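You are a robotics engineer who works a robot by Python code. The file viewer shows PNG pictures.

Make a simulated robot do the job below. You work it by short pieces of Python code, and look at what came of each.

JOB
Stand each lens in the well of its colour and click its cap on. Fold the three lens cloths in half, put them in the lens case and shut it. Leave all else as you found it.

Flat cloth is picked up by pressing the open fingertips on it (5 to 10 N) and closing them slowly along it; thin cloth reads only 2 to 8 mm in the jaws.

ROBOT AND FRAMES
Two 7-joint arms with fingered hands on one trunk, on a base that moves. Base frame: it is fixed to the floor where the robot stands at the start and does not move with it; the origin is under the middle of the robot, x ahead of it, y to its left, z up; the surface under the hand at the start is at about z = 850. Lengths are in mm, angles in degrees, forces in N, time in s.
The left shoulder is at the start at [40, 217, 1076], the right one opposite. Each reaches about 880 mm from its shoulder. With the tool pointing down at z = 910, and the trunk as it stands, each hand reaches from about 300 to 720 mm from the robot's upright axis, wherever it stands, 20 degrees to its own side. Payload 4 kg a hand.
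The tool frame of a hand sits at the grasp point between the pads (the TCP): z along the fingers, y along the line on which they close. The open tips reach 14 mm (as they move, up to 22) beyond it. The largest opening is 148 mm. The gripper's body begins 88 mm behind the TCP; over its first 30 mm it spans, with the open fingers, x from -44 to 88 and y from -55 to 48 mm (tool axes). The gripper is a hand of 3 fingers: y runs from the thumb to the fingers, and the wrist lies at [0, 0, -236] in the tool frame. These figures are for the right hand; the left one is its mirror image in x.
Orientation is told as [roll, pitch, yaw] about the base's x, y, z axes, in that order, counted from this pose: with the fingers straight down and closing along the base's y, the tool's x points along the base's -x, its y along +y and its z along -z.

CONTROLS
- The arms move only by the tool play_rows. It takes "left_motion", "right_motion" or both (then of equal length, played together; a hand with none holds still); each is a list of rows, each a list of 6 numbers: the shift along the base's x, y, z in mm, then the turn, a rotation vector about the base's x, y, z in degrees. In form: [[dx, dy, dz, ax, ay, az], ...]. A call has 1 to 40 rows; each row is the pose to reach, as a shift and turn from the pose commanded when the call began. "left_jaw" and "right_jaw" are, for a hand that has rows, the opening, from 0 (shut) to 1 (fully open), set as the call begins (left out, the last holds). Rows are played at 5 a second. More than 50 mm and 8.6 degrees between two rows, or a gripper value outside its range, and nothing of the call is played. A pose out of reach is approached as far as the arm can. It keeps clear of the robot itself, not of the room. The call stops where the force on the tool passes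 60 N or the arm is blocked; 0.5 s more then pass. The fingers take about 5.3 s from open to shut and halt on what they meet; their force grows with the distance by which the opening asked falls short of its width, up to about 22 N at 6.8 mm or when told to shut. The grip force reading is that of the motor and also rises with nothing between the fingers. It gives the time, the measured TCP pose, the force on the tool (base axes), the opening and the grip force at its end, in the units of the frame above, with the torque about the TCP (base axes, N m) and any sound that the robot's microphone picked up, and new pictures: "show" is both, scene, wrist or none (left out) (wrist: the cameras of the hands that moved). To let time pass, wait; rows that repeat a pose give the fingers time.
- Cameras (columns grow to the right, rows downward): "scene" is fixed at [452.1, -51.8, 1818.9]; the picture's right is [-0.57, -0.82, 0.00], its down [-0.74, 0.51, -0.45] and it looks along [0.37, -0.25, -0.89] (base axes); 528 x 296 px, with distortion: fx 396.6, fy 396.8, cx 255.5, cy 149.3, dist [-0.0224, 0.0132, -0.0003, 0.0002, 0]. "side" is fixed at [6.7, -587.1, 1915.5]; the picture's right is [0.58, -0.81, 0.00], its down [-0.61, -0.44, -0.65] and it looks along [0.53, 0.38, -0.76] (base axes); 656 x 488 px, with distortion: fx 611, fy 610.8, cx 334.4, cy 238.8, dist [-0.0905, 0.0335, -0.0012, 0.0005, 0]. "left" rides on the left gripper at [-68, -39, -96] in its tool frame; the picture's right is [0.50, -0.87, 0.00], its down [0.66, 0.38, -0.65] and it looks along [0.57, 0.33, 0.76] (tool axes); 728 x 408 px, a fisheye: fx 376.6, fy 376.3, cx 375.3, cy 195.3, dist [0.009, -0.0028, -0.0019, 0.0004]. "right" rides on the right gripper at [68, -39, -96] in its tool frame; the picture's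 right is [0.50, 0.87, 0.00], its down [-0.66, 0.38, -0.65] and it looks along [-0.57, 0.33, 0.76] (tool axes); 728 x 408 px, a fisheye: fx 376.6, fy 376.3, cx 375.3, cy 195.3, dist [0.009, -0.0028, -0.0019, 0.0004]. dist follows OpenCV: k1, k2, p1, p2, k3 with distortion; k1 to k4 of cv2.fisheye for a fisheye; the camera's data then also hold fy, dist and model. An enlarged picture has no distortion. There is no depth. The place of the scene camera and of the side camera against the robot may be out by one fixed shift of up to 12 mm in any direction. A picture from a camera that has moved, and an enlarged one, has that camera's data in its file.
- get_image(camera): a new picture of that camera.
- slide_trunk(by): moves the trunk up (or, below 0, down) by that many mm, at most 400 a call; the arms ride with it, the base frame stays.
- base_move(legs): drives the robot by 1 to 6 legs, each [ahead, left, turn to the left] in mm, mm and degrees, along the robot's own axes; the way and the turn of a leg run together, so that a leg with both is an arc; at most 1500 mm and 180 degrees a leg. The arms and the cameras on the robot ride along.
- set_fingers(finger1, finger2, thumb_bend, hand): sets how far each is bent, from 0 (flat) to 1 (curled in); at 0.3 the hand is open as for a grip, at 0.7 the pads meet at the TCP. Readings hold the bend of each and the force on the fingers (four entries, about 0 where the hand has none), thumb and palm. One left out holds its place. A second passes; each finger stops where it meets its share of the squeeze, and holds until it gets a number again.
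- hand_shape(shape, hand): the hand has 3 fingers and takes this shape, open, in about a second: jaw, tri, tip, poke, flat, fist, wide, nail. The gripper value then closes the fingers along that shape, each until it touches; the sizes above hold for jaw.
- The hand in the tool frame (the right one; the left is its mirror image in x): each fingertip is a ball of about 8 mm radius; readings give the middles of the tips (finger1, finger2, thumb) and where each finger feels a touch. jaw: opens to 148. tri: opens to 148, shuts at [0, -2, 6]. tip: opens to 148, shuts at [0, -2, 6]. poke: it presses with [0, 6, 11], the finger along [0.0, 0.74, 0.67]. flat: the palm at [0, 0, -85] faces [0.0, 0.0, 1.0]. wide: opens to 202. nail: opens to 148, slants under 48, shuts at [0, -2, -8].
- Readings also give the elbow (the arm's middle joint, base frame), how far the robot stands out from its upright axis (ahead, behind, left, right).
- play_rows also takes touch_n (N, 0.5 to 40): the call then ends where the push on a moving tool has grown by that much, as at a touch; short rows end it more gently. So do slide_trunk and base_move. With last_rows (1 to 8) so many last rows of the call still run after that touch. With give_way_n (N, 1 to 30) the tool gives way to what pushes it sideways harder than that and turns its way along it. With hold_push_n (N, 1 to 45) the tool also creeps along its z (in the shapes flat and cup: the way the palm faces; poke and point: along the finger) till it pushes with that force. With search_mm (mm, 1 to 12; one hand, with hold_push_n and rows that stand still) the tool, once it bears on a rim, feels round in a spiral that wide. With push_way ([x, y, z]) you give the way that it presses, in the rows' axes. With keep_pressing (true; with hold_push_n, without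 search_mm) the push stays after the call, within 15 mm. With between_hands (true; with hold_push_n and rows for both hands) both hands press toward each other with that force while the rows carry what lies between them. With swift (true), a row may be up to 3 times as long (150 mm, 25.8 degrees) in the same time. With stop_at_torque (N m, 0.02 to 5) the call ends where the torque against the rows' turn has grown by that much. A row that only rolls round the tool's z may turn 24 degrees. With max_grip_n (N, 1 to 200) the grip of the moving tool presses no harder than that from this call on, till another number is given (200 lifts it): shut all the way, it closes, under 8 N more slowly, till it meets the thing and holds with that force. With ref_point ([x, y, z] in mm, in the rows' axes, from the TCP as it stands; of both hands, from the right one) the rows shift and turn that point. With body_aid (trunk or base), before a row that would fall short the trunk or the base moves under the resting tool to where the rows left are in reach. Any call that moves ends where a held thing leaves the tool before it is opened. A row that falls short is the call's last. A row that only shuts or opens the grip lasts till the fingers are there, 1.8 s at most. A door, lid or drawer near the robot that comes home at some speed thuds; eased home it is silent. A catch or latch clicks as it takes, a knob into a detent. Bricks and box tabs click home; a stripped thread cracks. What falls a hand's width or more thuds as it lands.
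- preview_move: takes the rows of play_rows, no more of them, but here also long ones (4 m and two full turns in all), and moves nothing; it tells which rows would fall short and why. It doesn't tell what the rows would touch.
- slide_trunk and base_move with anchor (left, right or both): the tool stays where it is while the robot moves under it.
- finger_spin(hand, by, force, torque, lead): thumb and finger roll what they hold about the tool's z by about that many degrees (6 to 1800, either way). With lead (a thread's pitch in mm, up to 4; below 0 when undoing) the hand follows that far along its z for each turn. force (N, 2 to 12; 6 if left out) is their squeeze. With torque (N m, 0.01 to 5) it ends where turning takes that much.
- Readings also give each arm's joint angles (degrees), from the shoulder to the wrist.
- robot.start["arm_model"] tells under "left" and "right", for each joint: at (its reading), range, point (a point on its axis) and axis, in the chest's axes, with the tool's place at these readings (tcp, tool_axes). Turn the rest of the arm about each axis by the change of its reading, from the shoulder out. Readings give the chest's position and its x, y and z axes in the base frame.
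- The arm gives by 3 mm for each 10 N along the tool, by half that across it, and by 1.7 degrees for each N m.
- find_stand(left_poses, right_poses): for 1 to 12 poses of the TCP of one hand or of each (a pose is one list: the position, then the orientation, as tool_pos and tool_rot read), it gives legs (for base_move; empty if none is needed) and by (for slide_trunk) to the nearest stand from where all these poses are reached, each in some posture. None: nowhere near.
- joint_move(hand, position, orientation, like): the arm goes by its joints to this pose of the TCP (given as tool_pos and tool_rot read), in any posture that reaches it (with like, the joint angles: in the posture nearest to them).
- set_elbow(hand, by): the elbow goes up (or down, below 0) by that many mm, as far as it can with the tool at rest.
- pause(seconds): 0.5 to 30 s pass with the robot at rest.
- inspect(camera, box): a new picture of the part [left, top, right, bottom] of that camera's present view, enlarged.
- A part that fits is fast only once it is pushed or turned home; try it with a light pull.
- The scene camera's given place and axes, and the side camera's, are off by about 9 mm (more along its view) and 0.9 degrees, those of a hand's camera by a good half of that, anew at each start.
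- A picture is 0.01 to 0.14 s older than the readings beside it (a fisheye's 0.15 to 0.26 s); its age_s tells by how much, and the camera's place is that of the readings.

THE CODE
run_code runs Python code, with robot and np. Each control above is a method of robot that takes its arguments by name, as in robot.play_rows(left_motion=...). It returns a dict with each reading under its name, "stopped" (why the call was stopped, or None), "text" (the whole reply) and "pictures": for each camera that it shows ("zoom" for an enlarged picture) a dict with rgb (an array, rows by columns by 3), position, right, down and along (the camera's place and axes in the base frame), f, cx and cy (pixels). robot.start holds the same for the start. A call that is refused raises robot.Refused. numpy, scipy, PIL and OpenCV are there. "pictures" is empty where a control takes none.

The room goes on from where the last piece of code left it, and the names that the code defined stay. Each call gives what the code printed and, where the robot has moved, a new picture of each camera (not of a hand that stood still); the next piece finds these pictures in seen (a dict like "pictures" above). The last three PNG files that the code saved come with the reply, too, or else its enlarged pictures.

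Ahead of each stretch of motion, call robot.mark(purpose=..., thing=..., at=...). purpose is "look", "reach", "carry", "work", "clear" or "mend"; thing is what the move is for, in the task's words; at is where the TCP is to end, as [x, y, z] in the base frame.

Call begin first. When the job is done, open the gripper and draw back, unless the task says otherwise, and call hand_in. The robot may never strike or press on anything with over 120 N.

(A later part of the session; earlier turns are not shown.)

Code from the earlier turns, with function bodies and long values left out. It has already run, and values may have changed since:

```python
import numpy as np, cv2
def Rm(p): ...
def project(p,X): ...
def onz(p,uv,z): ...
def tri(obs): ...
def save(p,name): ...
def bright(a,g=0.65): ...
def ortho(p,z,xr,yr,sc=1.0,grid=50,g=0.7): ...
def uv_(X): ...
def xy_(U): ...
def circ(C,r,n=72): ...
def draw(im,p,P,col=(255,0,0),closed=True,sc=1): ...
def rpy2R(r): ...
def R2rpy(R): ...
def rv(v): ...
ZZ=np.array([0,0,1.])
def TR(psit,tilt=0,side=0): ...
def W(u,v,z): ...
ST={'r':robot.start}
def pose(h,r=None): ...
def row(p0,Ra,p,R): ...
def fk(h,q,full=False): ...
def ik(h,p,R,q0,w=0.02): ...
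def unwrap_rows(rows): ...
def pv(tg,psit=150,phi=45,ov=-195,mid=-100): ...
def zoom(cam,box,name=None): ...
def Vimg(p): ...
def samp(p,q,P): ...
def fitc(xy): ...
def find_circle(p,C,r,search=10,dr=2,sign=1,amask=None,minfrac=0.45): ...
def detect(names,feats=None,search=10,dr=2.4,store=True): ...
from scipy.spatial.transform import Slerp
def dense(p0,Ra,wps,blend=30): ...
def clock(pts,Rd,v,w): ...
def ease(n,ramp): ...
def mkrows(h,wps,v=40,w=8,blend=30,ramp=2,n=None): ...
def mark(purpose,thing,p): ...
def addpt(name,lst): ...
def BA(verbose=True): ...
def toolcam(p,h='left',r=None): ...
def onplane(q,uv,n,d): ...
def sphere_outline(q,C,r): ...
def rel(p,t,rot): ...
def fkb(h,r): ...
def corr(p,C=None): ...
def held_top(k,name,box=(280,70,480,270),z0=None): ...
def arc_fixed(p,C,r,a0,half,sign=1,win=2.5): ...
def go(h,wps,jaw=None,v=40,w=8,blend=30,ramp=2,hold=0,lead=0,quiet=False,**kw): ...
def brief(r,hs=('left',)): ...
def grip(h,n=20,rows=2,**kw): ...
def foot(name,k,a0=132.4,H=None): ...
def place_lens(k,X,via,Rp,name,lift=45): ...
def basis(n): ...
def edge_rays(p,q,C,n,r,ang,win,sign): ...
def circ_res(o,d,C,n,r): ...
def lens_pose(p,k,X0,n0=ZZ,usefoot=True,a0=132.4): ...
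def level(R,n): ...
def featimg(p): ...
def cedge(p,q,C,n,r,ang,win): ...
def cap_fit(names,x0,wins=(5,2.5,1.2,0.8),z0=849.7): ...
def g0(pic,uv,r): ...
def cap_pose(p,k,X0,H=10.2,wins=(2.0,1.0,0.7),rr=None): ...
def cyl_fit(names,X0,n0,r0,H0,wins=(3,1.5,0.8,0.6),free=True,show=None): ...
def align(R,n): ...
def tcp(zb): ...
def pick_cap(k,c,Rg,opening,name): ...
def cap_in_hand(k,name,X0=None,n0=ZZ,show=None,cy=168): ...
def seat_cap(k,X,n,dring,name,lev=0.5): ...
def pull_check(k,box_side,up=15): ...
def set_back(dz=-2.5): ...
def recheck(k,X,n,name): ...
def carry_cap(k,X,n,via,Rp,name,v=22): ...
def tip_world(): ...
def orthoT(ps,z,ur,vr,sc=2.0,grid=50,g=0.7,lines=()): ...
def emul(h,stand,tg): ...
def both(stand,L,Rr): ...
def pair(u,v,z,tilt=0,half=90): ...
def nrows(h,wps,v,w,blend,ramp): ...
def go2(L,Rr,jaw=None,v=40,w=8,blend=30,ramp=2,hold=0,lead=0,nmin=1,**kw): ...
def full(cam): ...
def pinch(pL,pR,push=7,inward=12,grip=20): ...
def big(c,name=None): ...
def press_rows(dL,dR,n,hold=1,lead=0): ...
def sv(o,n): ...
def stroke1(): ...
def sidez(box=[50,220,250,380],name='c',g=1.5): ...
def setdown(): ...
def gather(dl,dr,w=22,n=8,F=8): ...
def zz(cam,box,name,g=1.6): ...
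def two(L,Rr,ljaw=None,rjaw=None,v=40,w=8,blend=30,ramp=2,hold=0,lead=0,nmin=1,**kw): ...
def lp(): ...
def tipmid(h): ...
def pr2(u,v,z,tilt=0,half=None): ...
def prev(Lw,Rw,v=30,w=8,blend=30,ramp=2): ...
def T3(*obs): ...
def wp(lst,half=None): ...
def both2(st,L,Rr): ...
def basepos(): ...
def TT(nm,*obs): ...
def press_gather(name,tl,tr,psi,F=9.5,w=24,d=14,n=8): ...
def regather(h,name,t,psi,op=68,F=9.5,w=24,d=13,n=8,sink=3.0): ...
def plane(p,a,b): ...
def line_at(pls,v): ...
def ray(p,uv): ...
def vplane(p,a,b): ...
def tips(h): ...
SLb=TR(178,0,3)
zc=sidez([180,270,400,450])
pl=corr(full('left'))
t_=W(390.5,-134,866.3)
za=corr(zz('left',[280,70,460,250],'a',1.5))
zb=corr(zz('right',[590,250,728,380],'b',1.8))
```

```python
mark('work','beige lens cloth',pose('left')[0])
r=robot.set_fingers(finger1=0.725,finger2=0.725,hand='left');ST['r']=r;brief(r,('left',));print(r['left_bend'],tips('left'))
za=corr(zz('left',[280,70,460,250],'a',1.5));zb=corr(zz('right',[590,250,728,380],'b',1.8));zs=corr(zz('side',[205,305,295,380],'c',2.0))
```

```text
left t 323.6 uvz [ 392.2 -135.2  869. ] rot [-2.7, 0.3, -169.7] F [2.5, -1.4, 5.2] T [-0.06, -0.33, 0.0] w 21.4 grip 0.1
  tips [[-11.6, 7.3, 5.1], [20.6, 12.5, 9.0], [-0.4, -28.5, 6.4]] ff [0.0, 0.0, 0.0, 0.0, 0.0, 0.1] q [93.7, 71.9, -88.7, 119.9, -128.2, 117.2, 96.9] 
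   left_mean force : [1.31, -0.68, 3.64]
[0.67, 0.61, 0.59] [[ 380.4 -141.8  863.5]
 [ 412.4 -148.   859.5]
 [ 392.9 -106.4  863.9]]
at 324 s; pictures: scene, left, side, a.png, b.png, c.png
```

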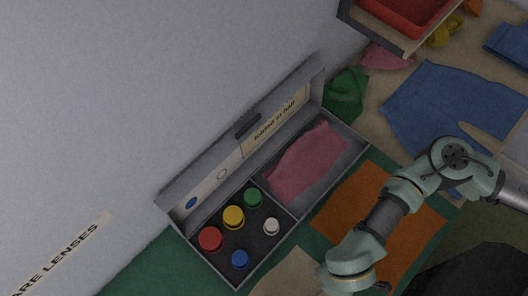

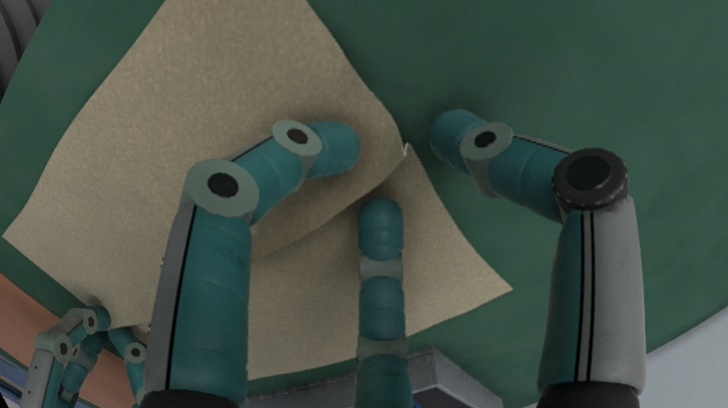

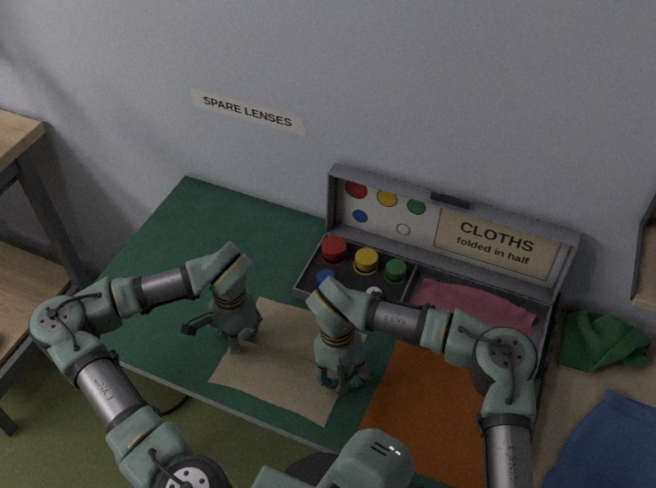

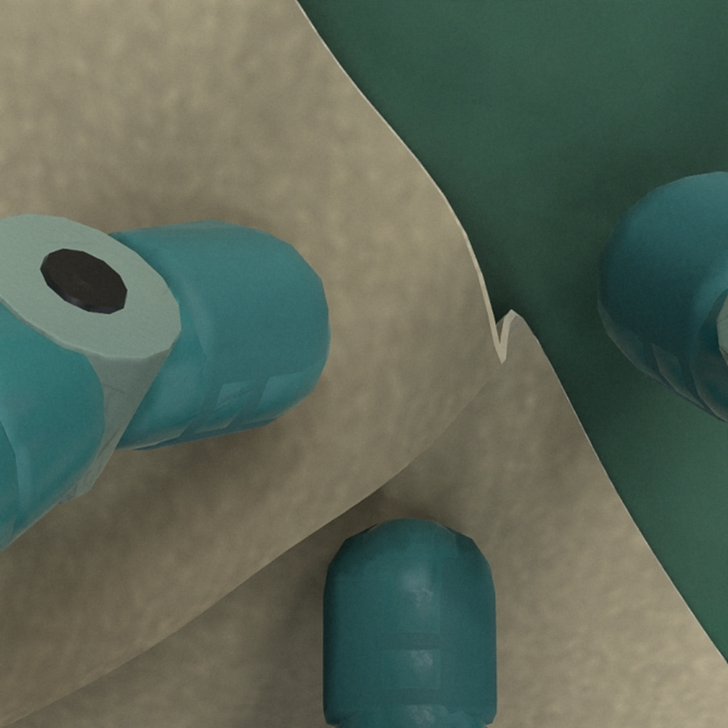

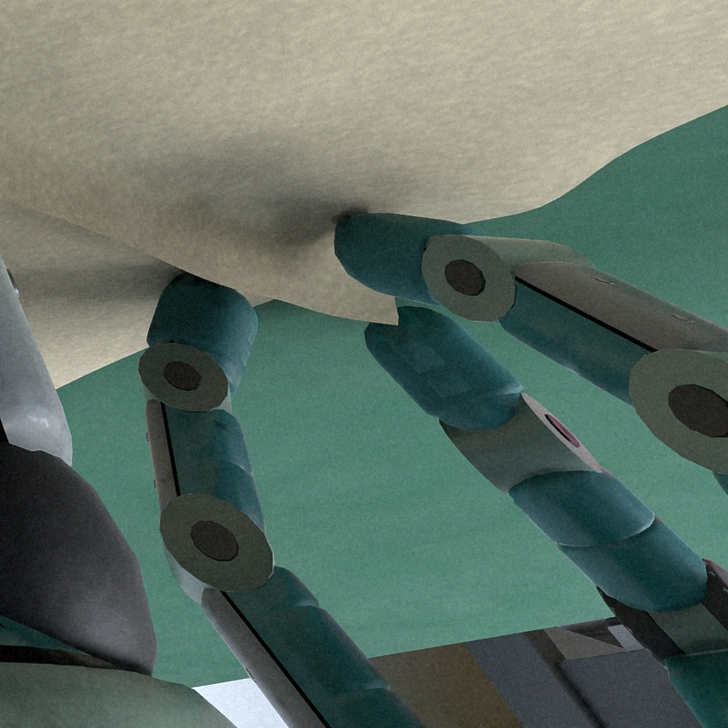

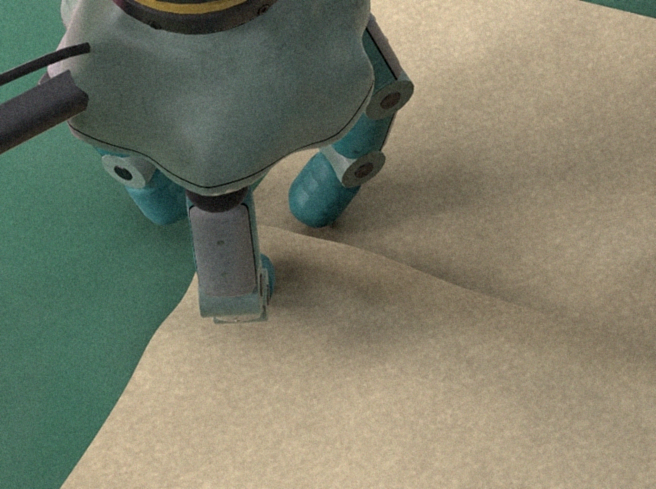

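```python
mark('mend','beige lens cloth',W(393,-136,868))
d_=W(393,-136,867.9)-W(390.5,-134,866.3)
r=robot.play_rows(left_motion=[list(d_)+[0,0,0]]*3,left_jaw=30/148);ST['r']=r;brief(r,('left',));print(tips('left'))
za=corr(zz('left',[280,70,460,250],'a',1.5))
```

```text
left t 324.3 uvz [ 392.7 -136.1  867.9] rot [-2.8, -0.3, -169.5] F [-0.4, 0.2, -0.8] T [-0.05, -0.06, 0.01] w 30.1 grip 0.0
  tips [[-20.6, 11.7, 6.7], [20.6, 12.5, 6.1], [-0.3, -23.2, 6.3]] ff [0.0, 0.0, 0.0, 0.0, 0.1, 0.1] q [93.7, 71.3, -88.9, 119.5, -128.3, 117.7, 96.9] 
   left_mean force : [-0.34, -0.06, -0.35]
[[ 371.7 -146.8  860.7]
 [ 412.9 -149.   861.1]
 [ 393.2 -112.6  862.7]]
at 324 s; pictures: scene, left, side, a.png
```

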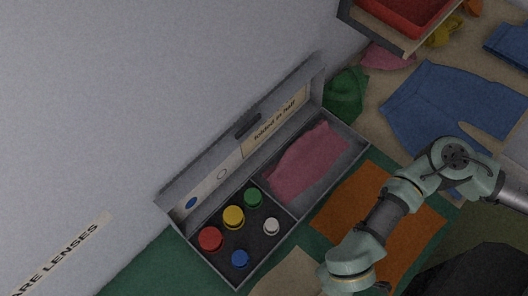

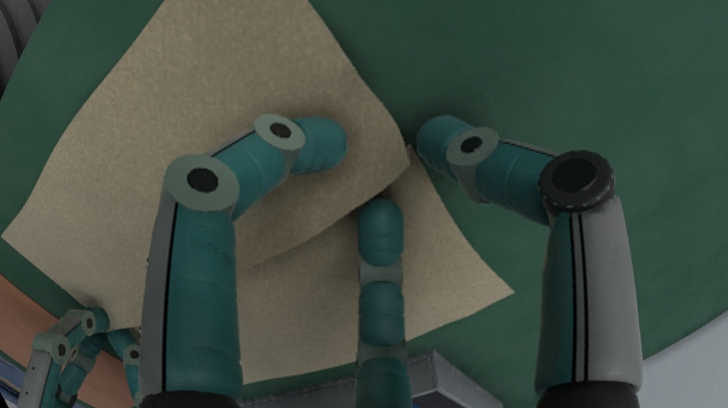

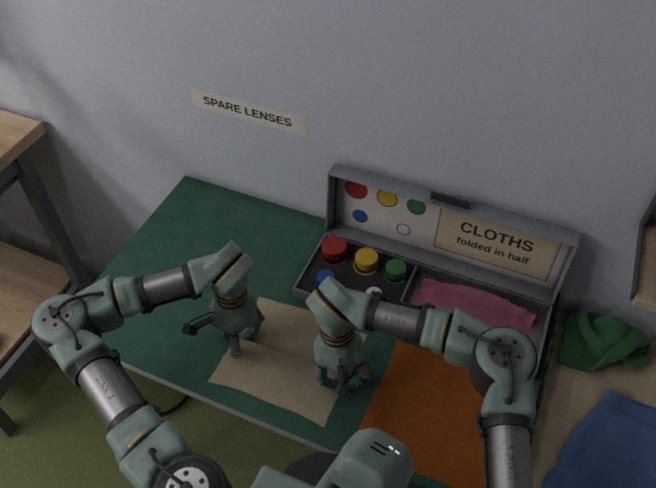

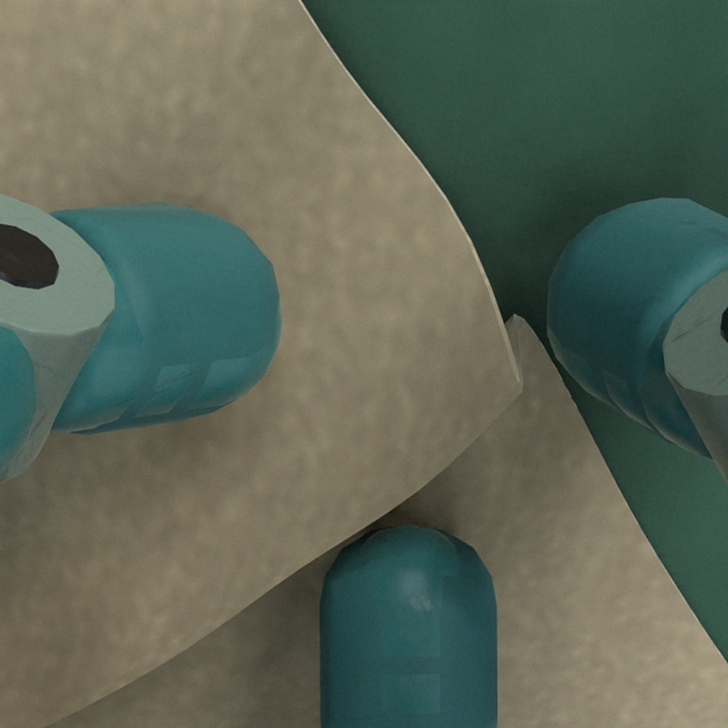

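```python
mark('work','beige lens cloth',pose('left')[0])
r=robot.set_fingers(finger1=0.725,finger2=0.725,hand='left');ST['r']=r;brief(r,('left',));print(r['left_bend'],tips('left'))
za=corr(zz('left',[280,70,460,250],'a',1.5));zb=corr(zz('right',[590,250,728,380],'b',1.8));zs=corr(zz('side',[205,305,295,380],'c',2.0))
```

```text
left t 325.7 uvz [ 393.2 -136.1  868.1] rot [-2.8, -0.2, -169.6] F [-0.3, -0.1, -0.5] T [-0.02, -0.05, 0.01] w 12.6 grip 0.1
  tips [[-8.6, 3.8, 5.0], [9.2, 3.7, 6.0], [-0.3, -23.2, 6.3]] ff [0.1, 0.1, 0.1, 0.1, 0.0, 0.0] q [93.8, 71.2, -88.9, 119.4, -128.3, 117.7, 96.9] 
   left_mean force : [-0.28, 0.11, -0.6]
[0.7, 0.69, 0.62] [[ 384.5 -139.4  863. ]
 [ 402.3 -139.8  861.9]
 [ 393.7 -112.6  862.9]]
at 326 s; pictures: scene, left, side, a.png, b.png, c.png
```

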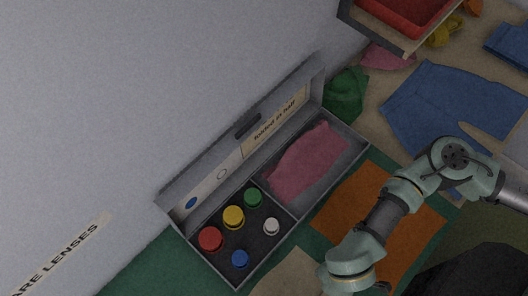

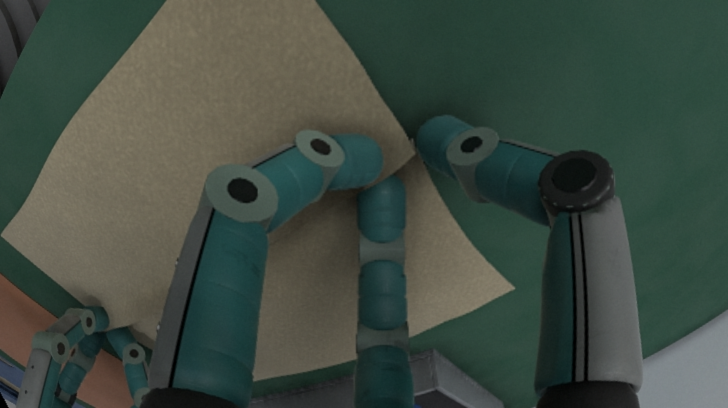

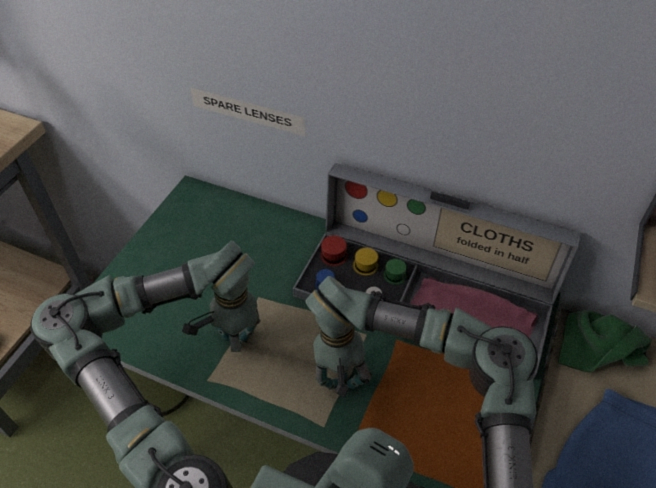

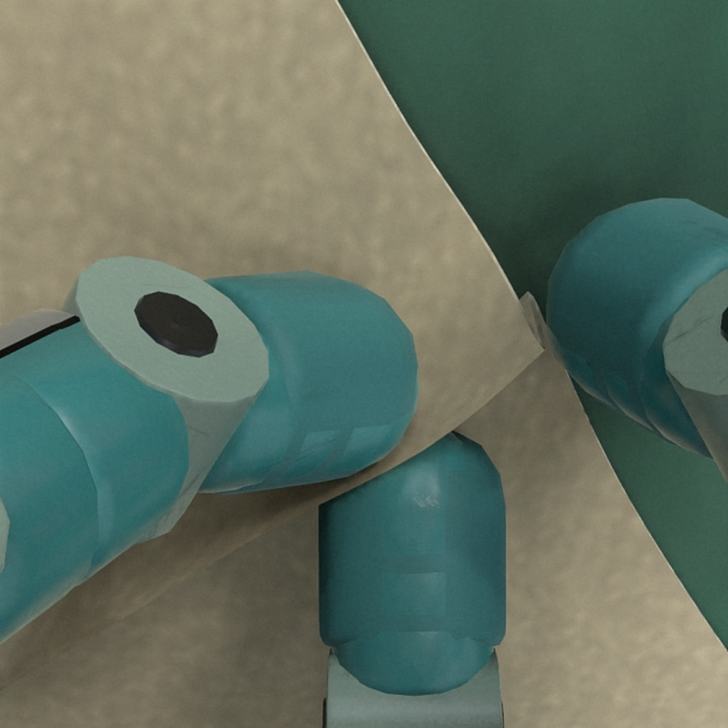

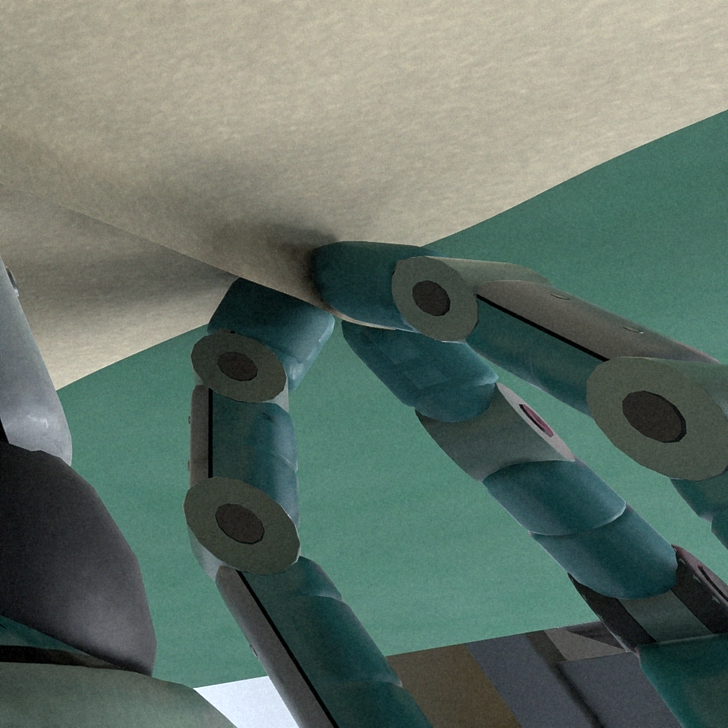

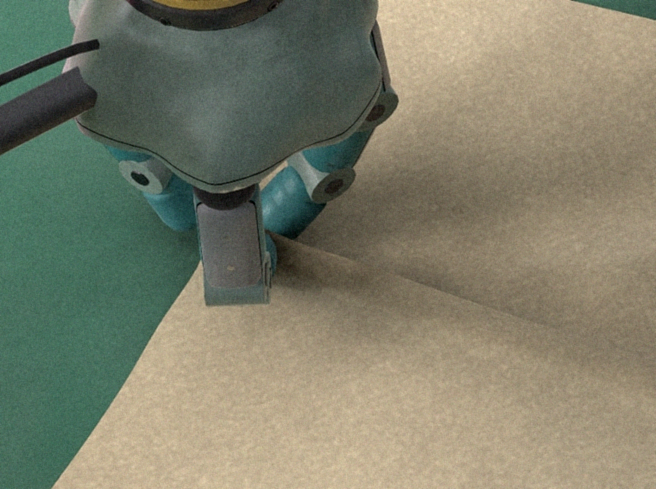

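```python
mark('work','beige lens cloth',W(394,-137,920))
two([(W(394,-137,920),TR(179,0,2))],[(W(394,-361,923),TR(-1,0,-2))],v=10,ramp=2,hold=1)
print(uv_(tipmid('left'))[0],uv_(tipmid('right'))[0])
big('left');big('right');zc=sidez([180,270,400,450])
```

```text
STOPPED stopped in row 4 (left hand): the held thing left the tool; the commanded pose is now the measured one
left t 327.0 uvz [ 393.2 -136.7  887.9] rot [-2.7, -0.3, -169.1] F [-0.3, -0.8, -0.5] T [0.06, -0.08, 0.0] w 11.7 grip 0.2
  tips [[-7.6, 2.4, 4.7], [7.4, 2.7, 5.9], [-0.3, -23.2, 6.3]] ff [0.0, 0.0, 0.0, 0.0, 0.0, 0.0] q [96.5, 71.1, -88.3, 119.1, -127.9, 121.2, 95.4] 
right t 327.0 uvz [ 397.1 -362.4  884.8] rot [-3.6, -0.3, 10.1] F [0.0, 1.2, -0.6] T [-0.13, 0.01, 0.0] w 10.0 grip 0.0
  tips [[8.4, 3.6, 4.9], [-7.8, 1.8, 5.3], [0.4, -20.3, 5.9]] ff [0.0, 0.0, 0.0, 0.0, 0.1, 0.0] q [99.0, -11.7, -92.2, 83.2, -116.5, 110.3, 150.8] 
[ 393.02437023 -139.01955107  882.48636003] [ 396.95995017 -360.05062119  879.53903059]
at 327 s; pictures: scene, right, left, side, v_left.png, v_right.png, c.png
```

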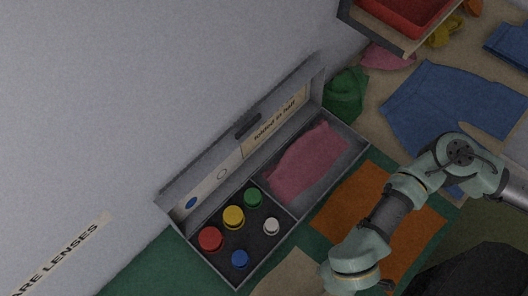

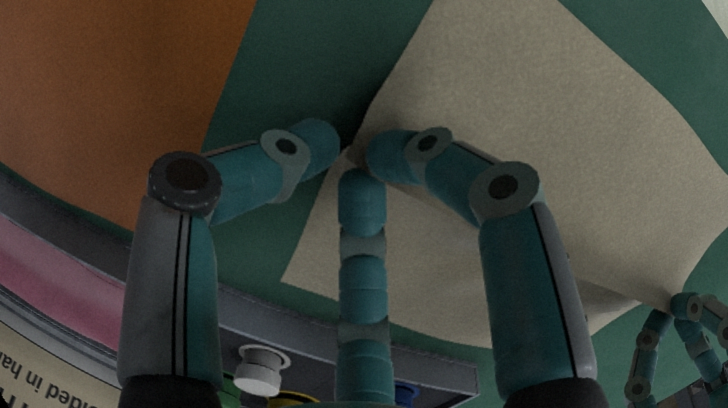

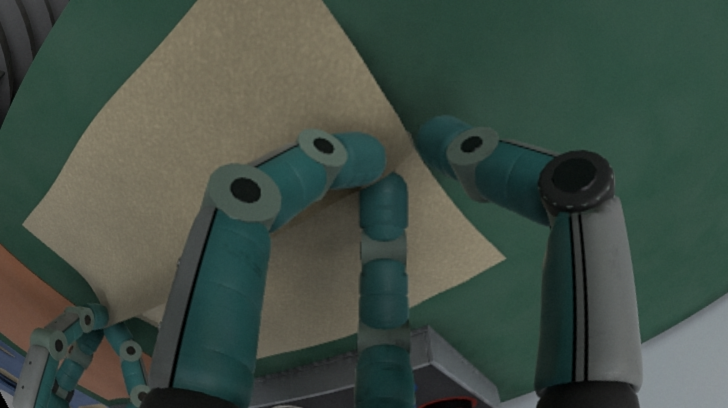

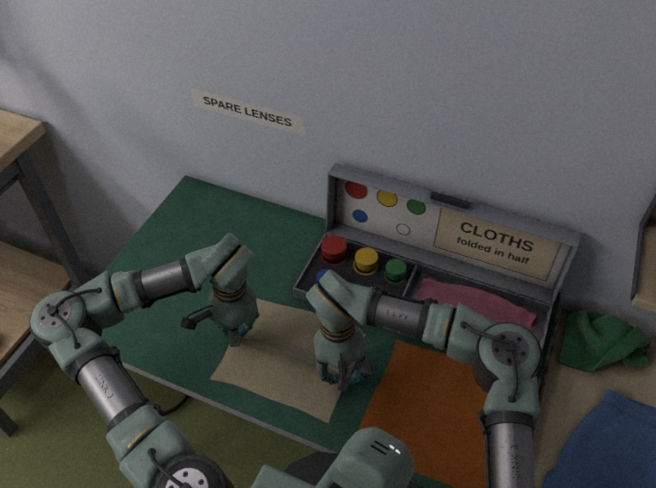

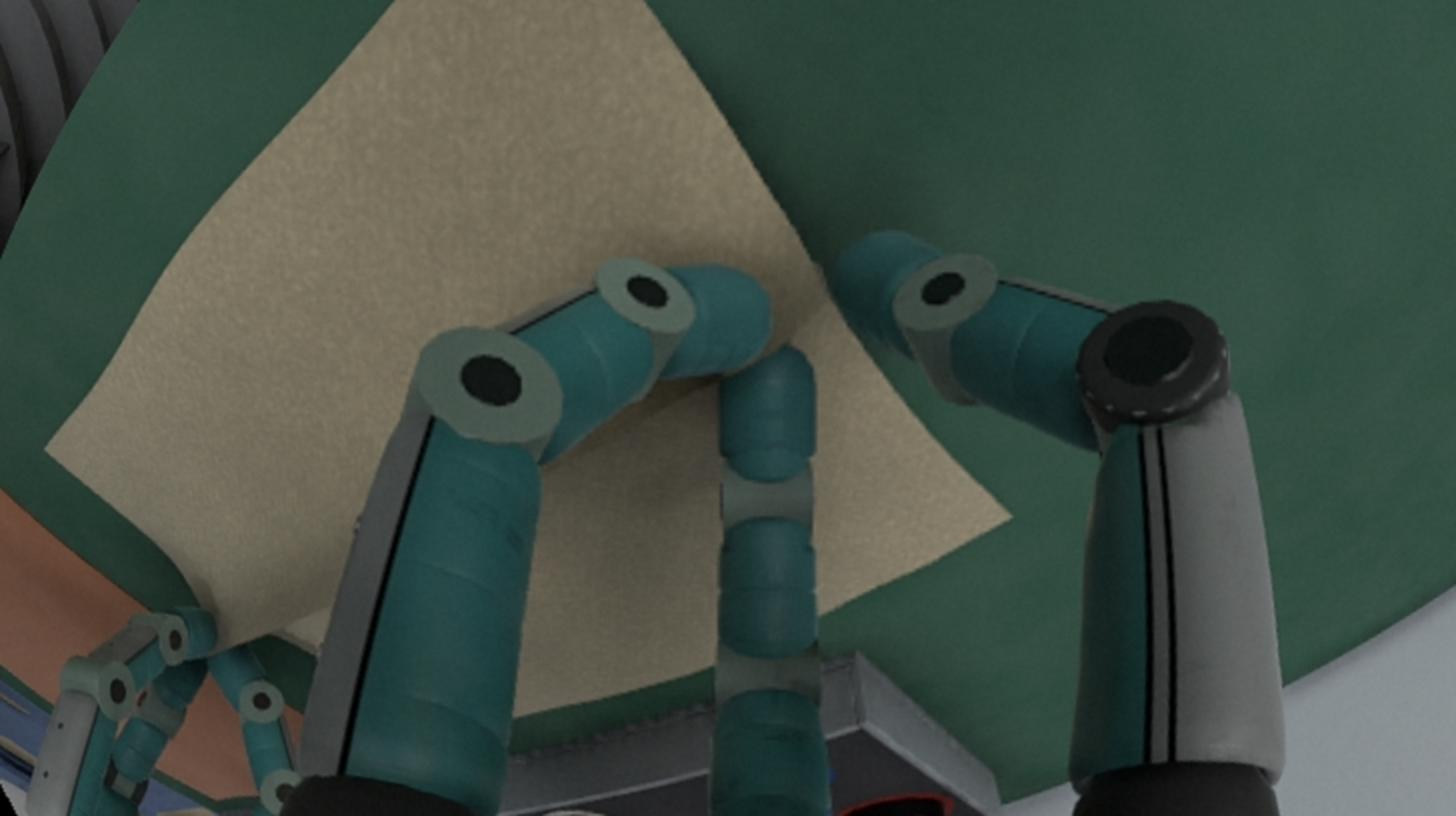

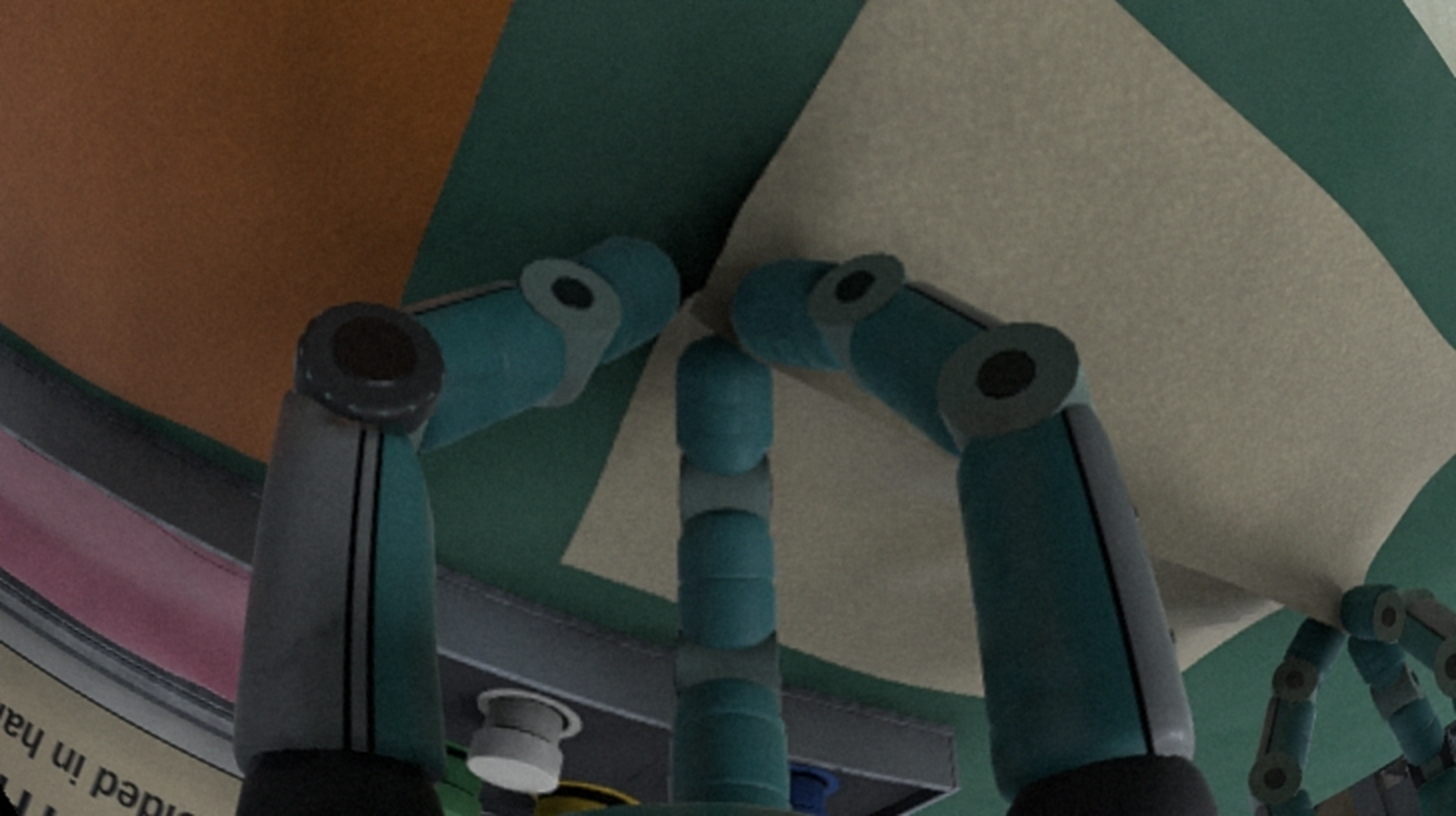

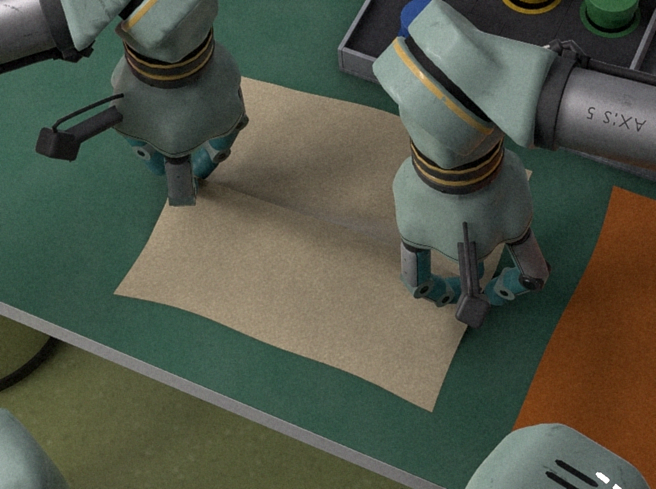

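```python
za=corr(zz('left',[280,70,460,250],'a',1.5));zb=corr(zz('right',[590,230,728,360],'b',1.8));zr=corr(zz('left',[20,250,170,400],'c',1.8))
```

```text
at 327 s; pictures: a.png, b.png, c.png
```

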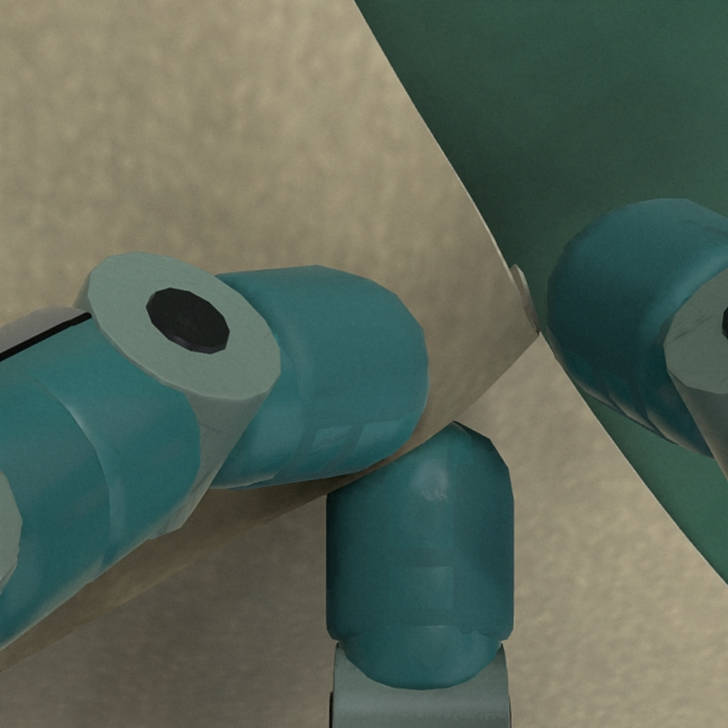

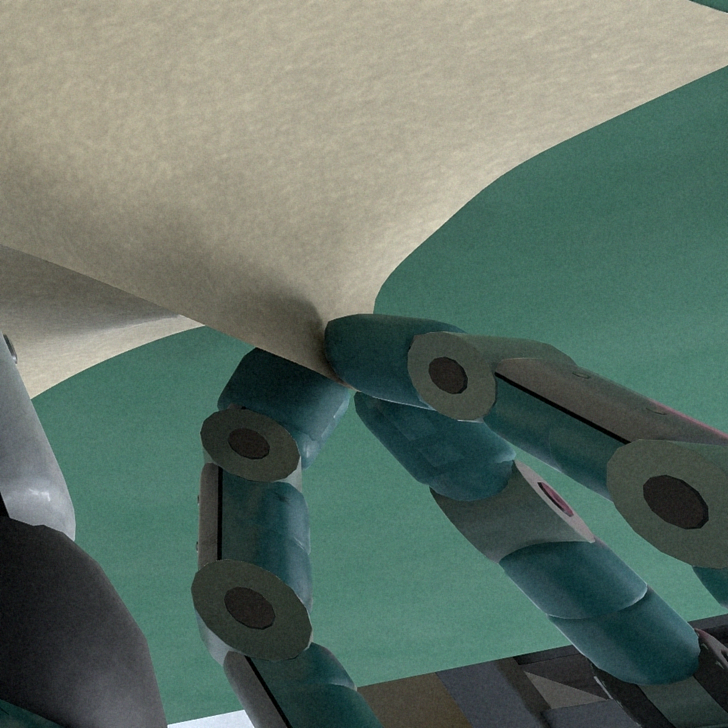

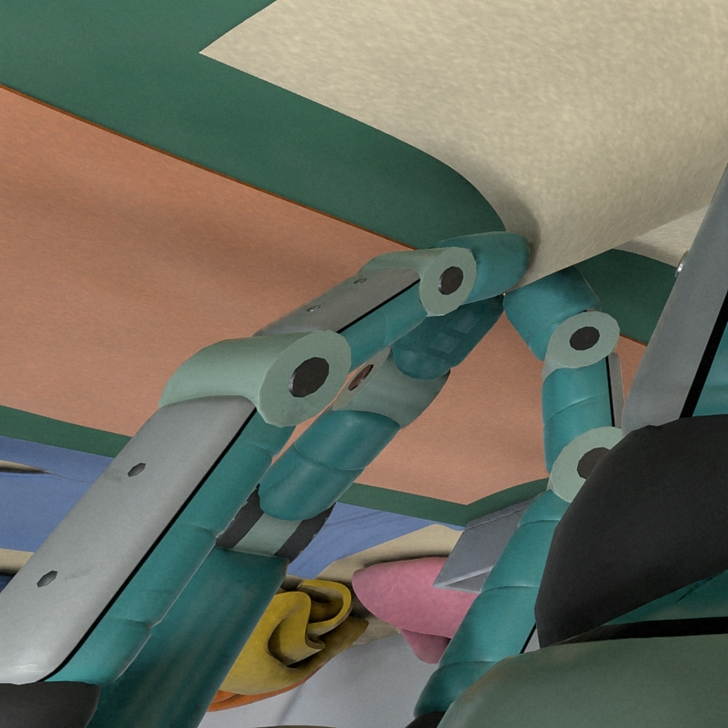

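```python
H=112.0
L,Rr=wp([(396,-249.5,960,0),(402,-252,1018,0)])
mark('work','beige lens cloth',L[-1][0])
two(L,Rr,v=13,ramp=3,hold=1)
print(uv_(tipmid('left'))[0],uv_(tipmid('right'))[0])
big('left');big('right');zc=sidez([180,250,400,430])
```

```text
left t 330.3 uvz [ 401.7 -139.4 1018.3] rot [-0.2, 0.0, -167.5] F [-0.1, 0.0, -1.1] T [-0.06, -0.03, 0.01] w 11.1 grip 0.1
  tips [[-7.9, 2.2, 4.8], [7.4, 2.7, 5.9], [-0.3, -23.2, 6.3]] ff [0.0, 0.1, 0.0, 0.1, 0.1, 0.1] q [115.5, 66.1, -88.6, 108.5, -127.4, 142.0, 80.6] 
right t 330.3 uvz [ 401.9 -363.7 1018. ] rot [0.0, 0.2, 12.5] F [0.1, 0.5, 0.0] T [-0.04, 0.03, -0.02] w 9.9 grip 0.0
  tips [[8.4, 3.6, 4.9], [-7.8, 1.8, 5.3], [0.4, -20.3, 5.9]] ff [0.1, 0.0, 0.0, 0.1, 0.1, 0.1] q [112.8, -9.8, -85.1, 76.7, -107.9, 117.7, 138.7] 
[ 401.48765413 -141.85041807 1012.9414805 ] [ 401.55713231 -360.98217939 1012.90107827]
at 333 s; pictures: scene, right, left, side, v_left.png, v_right.png, c.png
```

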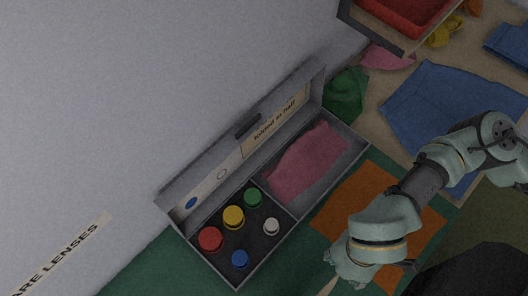

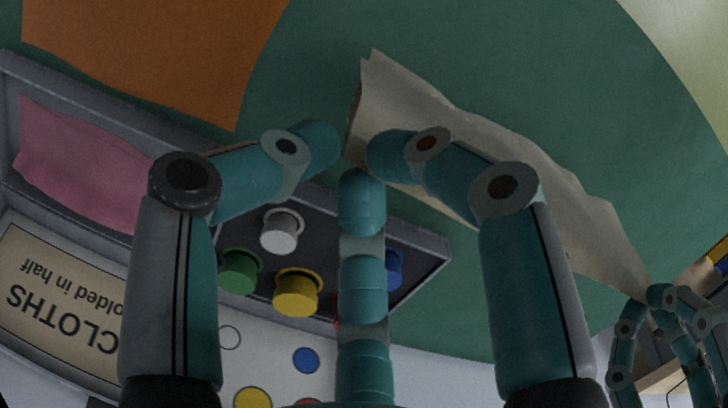

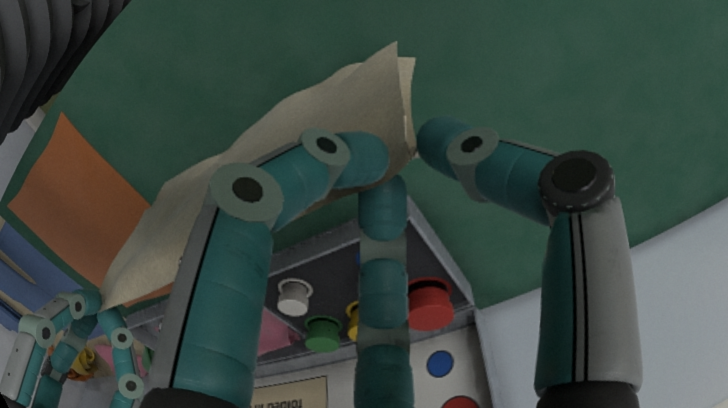

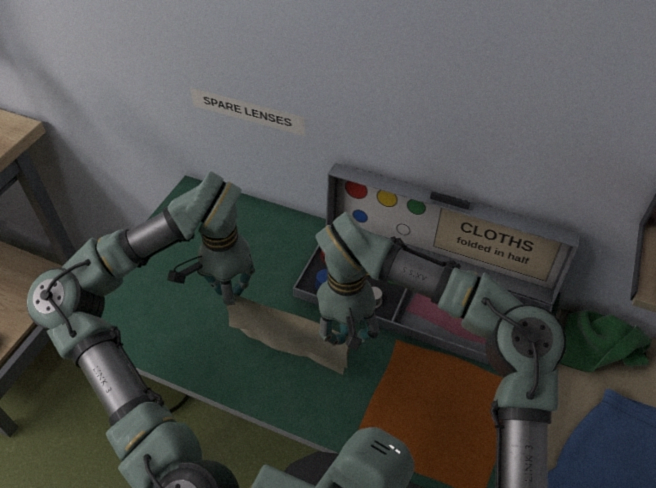

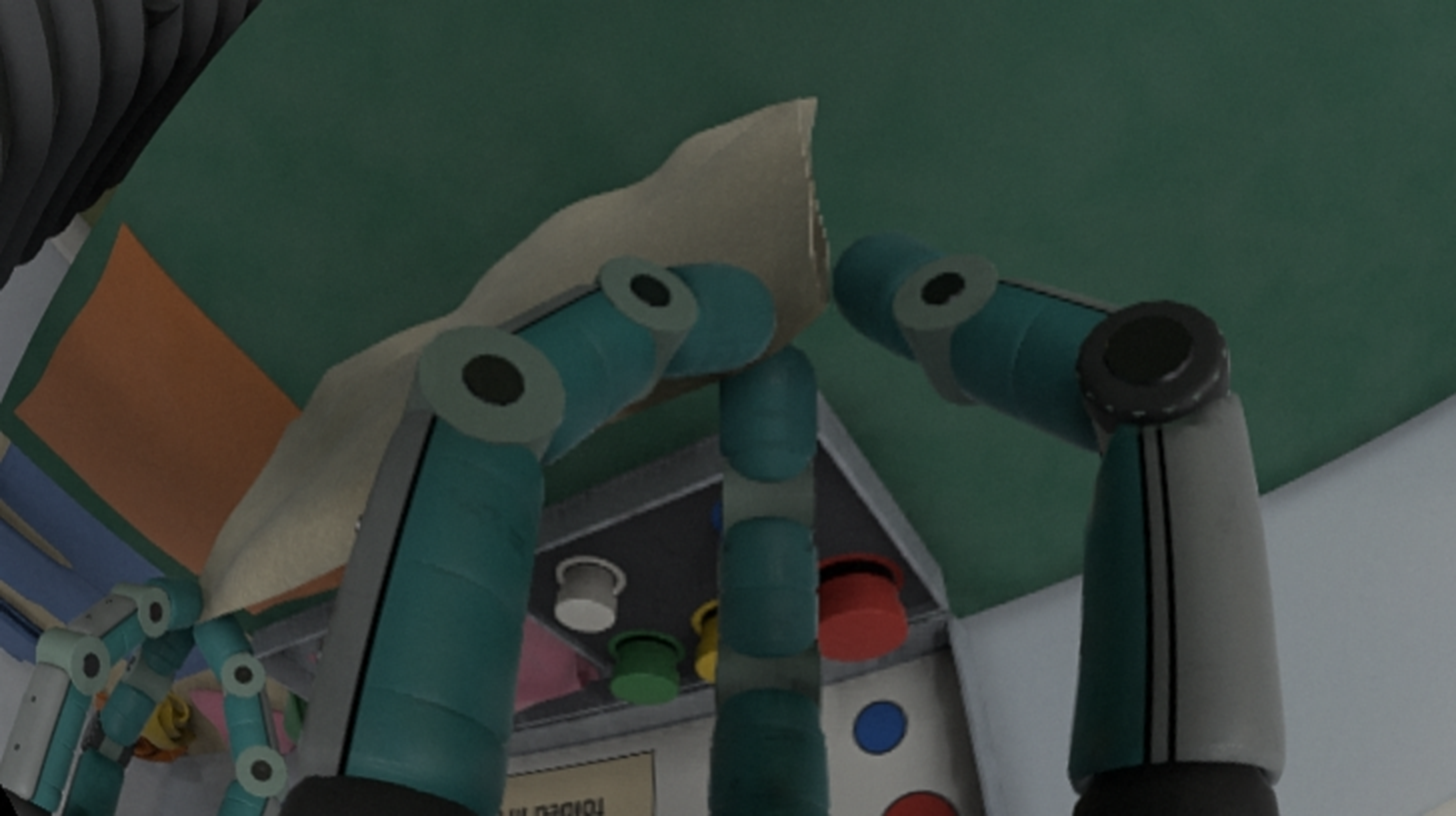

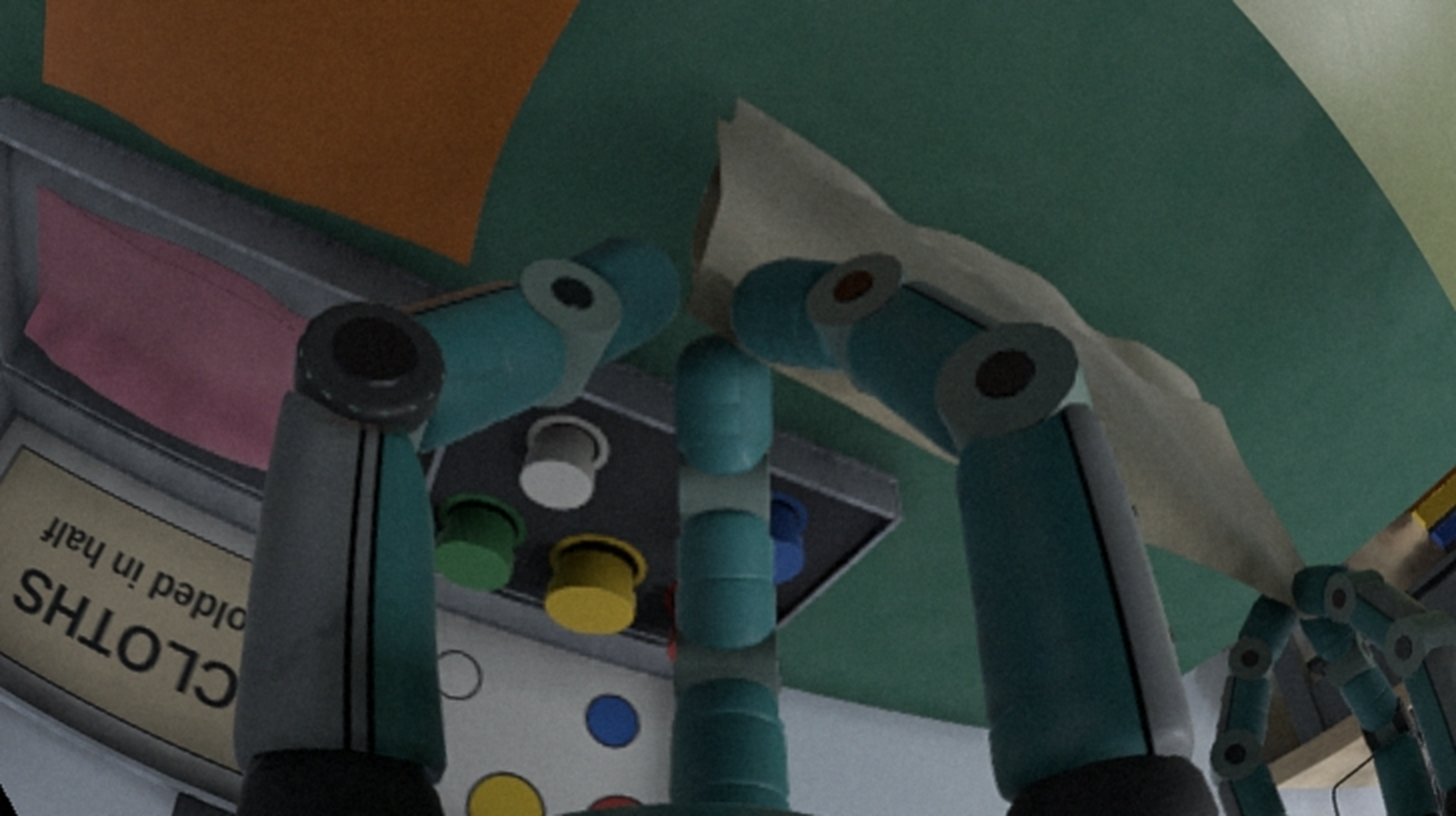

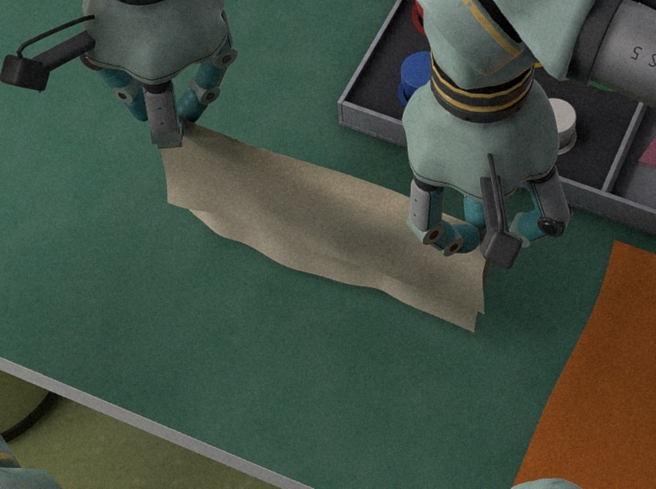

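```python
VC=-557
L,Rr=wp([(425,-420,1018,0),(470,VC,1012,1),(500,VC,1005,2)])
L2,R2=wp([(548,VC,993,4),(603,VC,964,7),(652,VC,929,10),(689,VC,896,12)])
def chain(stages,**kw):
    "stages: (Lwps,Rwps,v) joined into one call; the speed eases from one to the next"
    out={}
    for h,k in (('left',0),('right',1)):
        pa,Ra=pose(h);wps=sum([s[k] for s in stages],[])
        pts,Rd=dense(pa,Ra,wps,30);out[h]=(pa,Ra,pts,Rd,np.r_[0,np.cumsum(np.linalg.norm(np.diff(pts,axis=0),axis=1))])
    s=out['left'][4];tot=s[-1]
    ends=[];prevp=pose('left')[0];acc=0
    for st in stages:
        for w_ in st[0]: acc+=np.linalg.norm(w_[0]-prevp);prevp=w_[0]
        ends.append(acc)
    ends=np.array(ends)*tot/acc
    def vmax(x):
        v=stages[int(min(np.searchsorted(ends,x),len(stages)-1))][2]
        for e,st in zip(ends[:-1],stages[1:]):
            if x<e: v=min(v,np.sqrt(st[2]**2+2*3.0*(e-x)))
        return min(v,np.sqrt(2*4.0*max(tot-x,0))+1.0)
    xs=[];x=0;v=0
    while x<tot-1e-6:
        v=min(v+5,vmax(x+v/2));x=min(tot,x+v);xs.append(x/tot)
    a={}
    for h in out:
        pa,Ra,pts,Rd,sh=out[h];q=np.clip(np.array(xs)*sh[-1],0,sh[-1]);keep=np.r_[True,np.diff(sh)>1e-9]
        Pp=np.c_[[np.interp(q,sh,pts[:,k]) for k in range(3)]].T;Rq=Slerp(sh[keep],Rd[keep])(q).as_matrix()
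        a[h+'_motion']=unwrap_rows([row(pa,Ra,x_,y_) for x_,y_ in zip(Pp,Rq)])
    return a
a=chain([(L,Rr,26),(L2,R2,16)])
m=np.array(a['left_motion']);print(len(m),np.linalg.norm(np.diff(m[:,:3],axis=0),axis=1).round(0))
print(robot.preview_move(**a)['text'])
```

```text
33 [10. 15. 20. 25. 26. 26. 26. 26. 26. 26. 26. 26. 23. 19. 17. 16. 16. 16.
 16. 16. 16. 16. 16. 16. 16. 16. 16. 13.  8.  3.  1.  0.]
every row is in reach
left fingertips at the last pose, as now bent (base frame): [[763.0, -289.0, 889.0], [778.0, -289.0, 891.0], [765.0, -264.0, 890.0]]
right fingertips at the last pose, as now bent (base frame): [[810.0, -504.0, 889.0], [825.0, -501.0, 893.0], [822.0, -525.0, 890.0]]
at 336 s; pictures: scene, side
```

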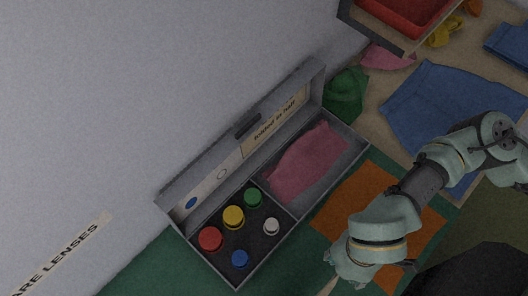

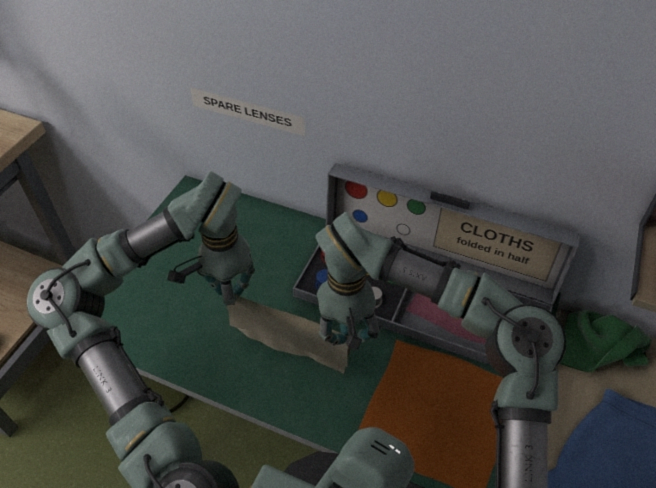

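```python
H=110.5
L,Rr=wp([(425,-420,1018,0),(470,VC,1012,1),(500,VC,1005,2)])
L2,R2=wp([(548,VC,993,4),(603,VC,964,7),(652,VC,929,10),(689,VC,896,12)])
a=chain([(L,Rr,26),(L2,R2,16)])
mark('carry','beige lens cloth',L2[-1][0])
r=robot.play_rows(**a);ST['r']=r;brief(r,('left','right'))
big('left');big('right');zc=sidez([380,230,580,400])
```

```text
left t 344.7 uvz [ 689.2 -446.8  895.6] rot [-0.1, 12.0, -167.6] F [-0.4, -0.2, 0.7] T [0.01, -0.03, 0.03] w 10.2 grip 0.1
  tips [[-6.6, 1.2, 3.6], [8.1, 4.3, 4.9], [-0.3, -23.2, 6.3]] ff [0.0, 0.0, 0.0, 0.0, 0.0, 0.0] q [92.7, 5.9, -83.3, 45.8, -134.5, 105.9, 96.3] 
right t 344.7 uvz [ 688.7 -667.7  896.3] rot [0.0, -12.1, 12.3] F [0.2, 0.5, 0.8] T [-0.1, 0.07, 0.0] w 8.8 grip 0.1
  tips [[8.6, 1.7, 4.5], [-7.8, 1.8, 5.3], [0.4, -20.3, 5.9]] ff [0.0, 0.1, 0.1, 0.1, 0.0, 0.0] q [98.1, 16.3, -97.7, 53.2, -117.2, 96.3, 97.7]
at 347 s; pictures: scene, right, left, side, v_left.png, v_right.png, c.png
```

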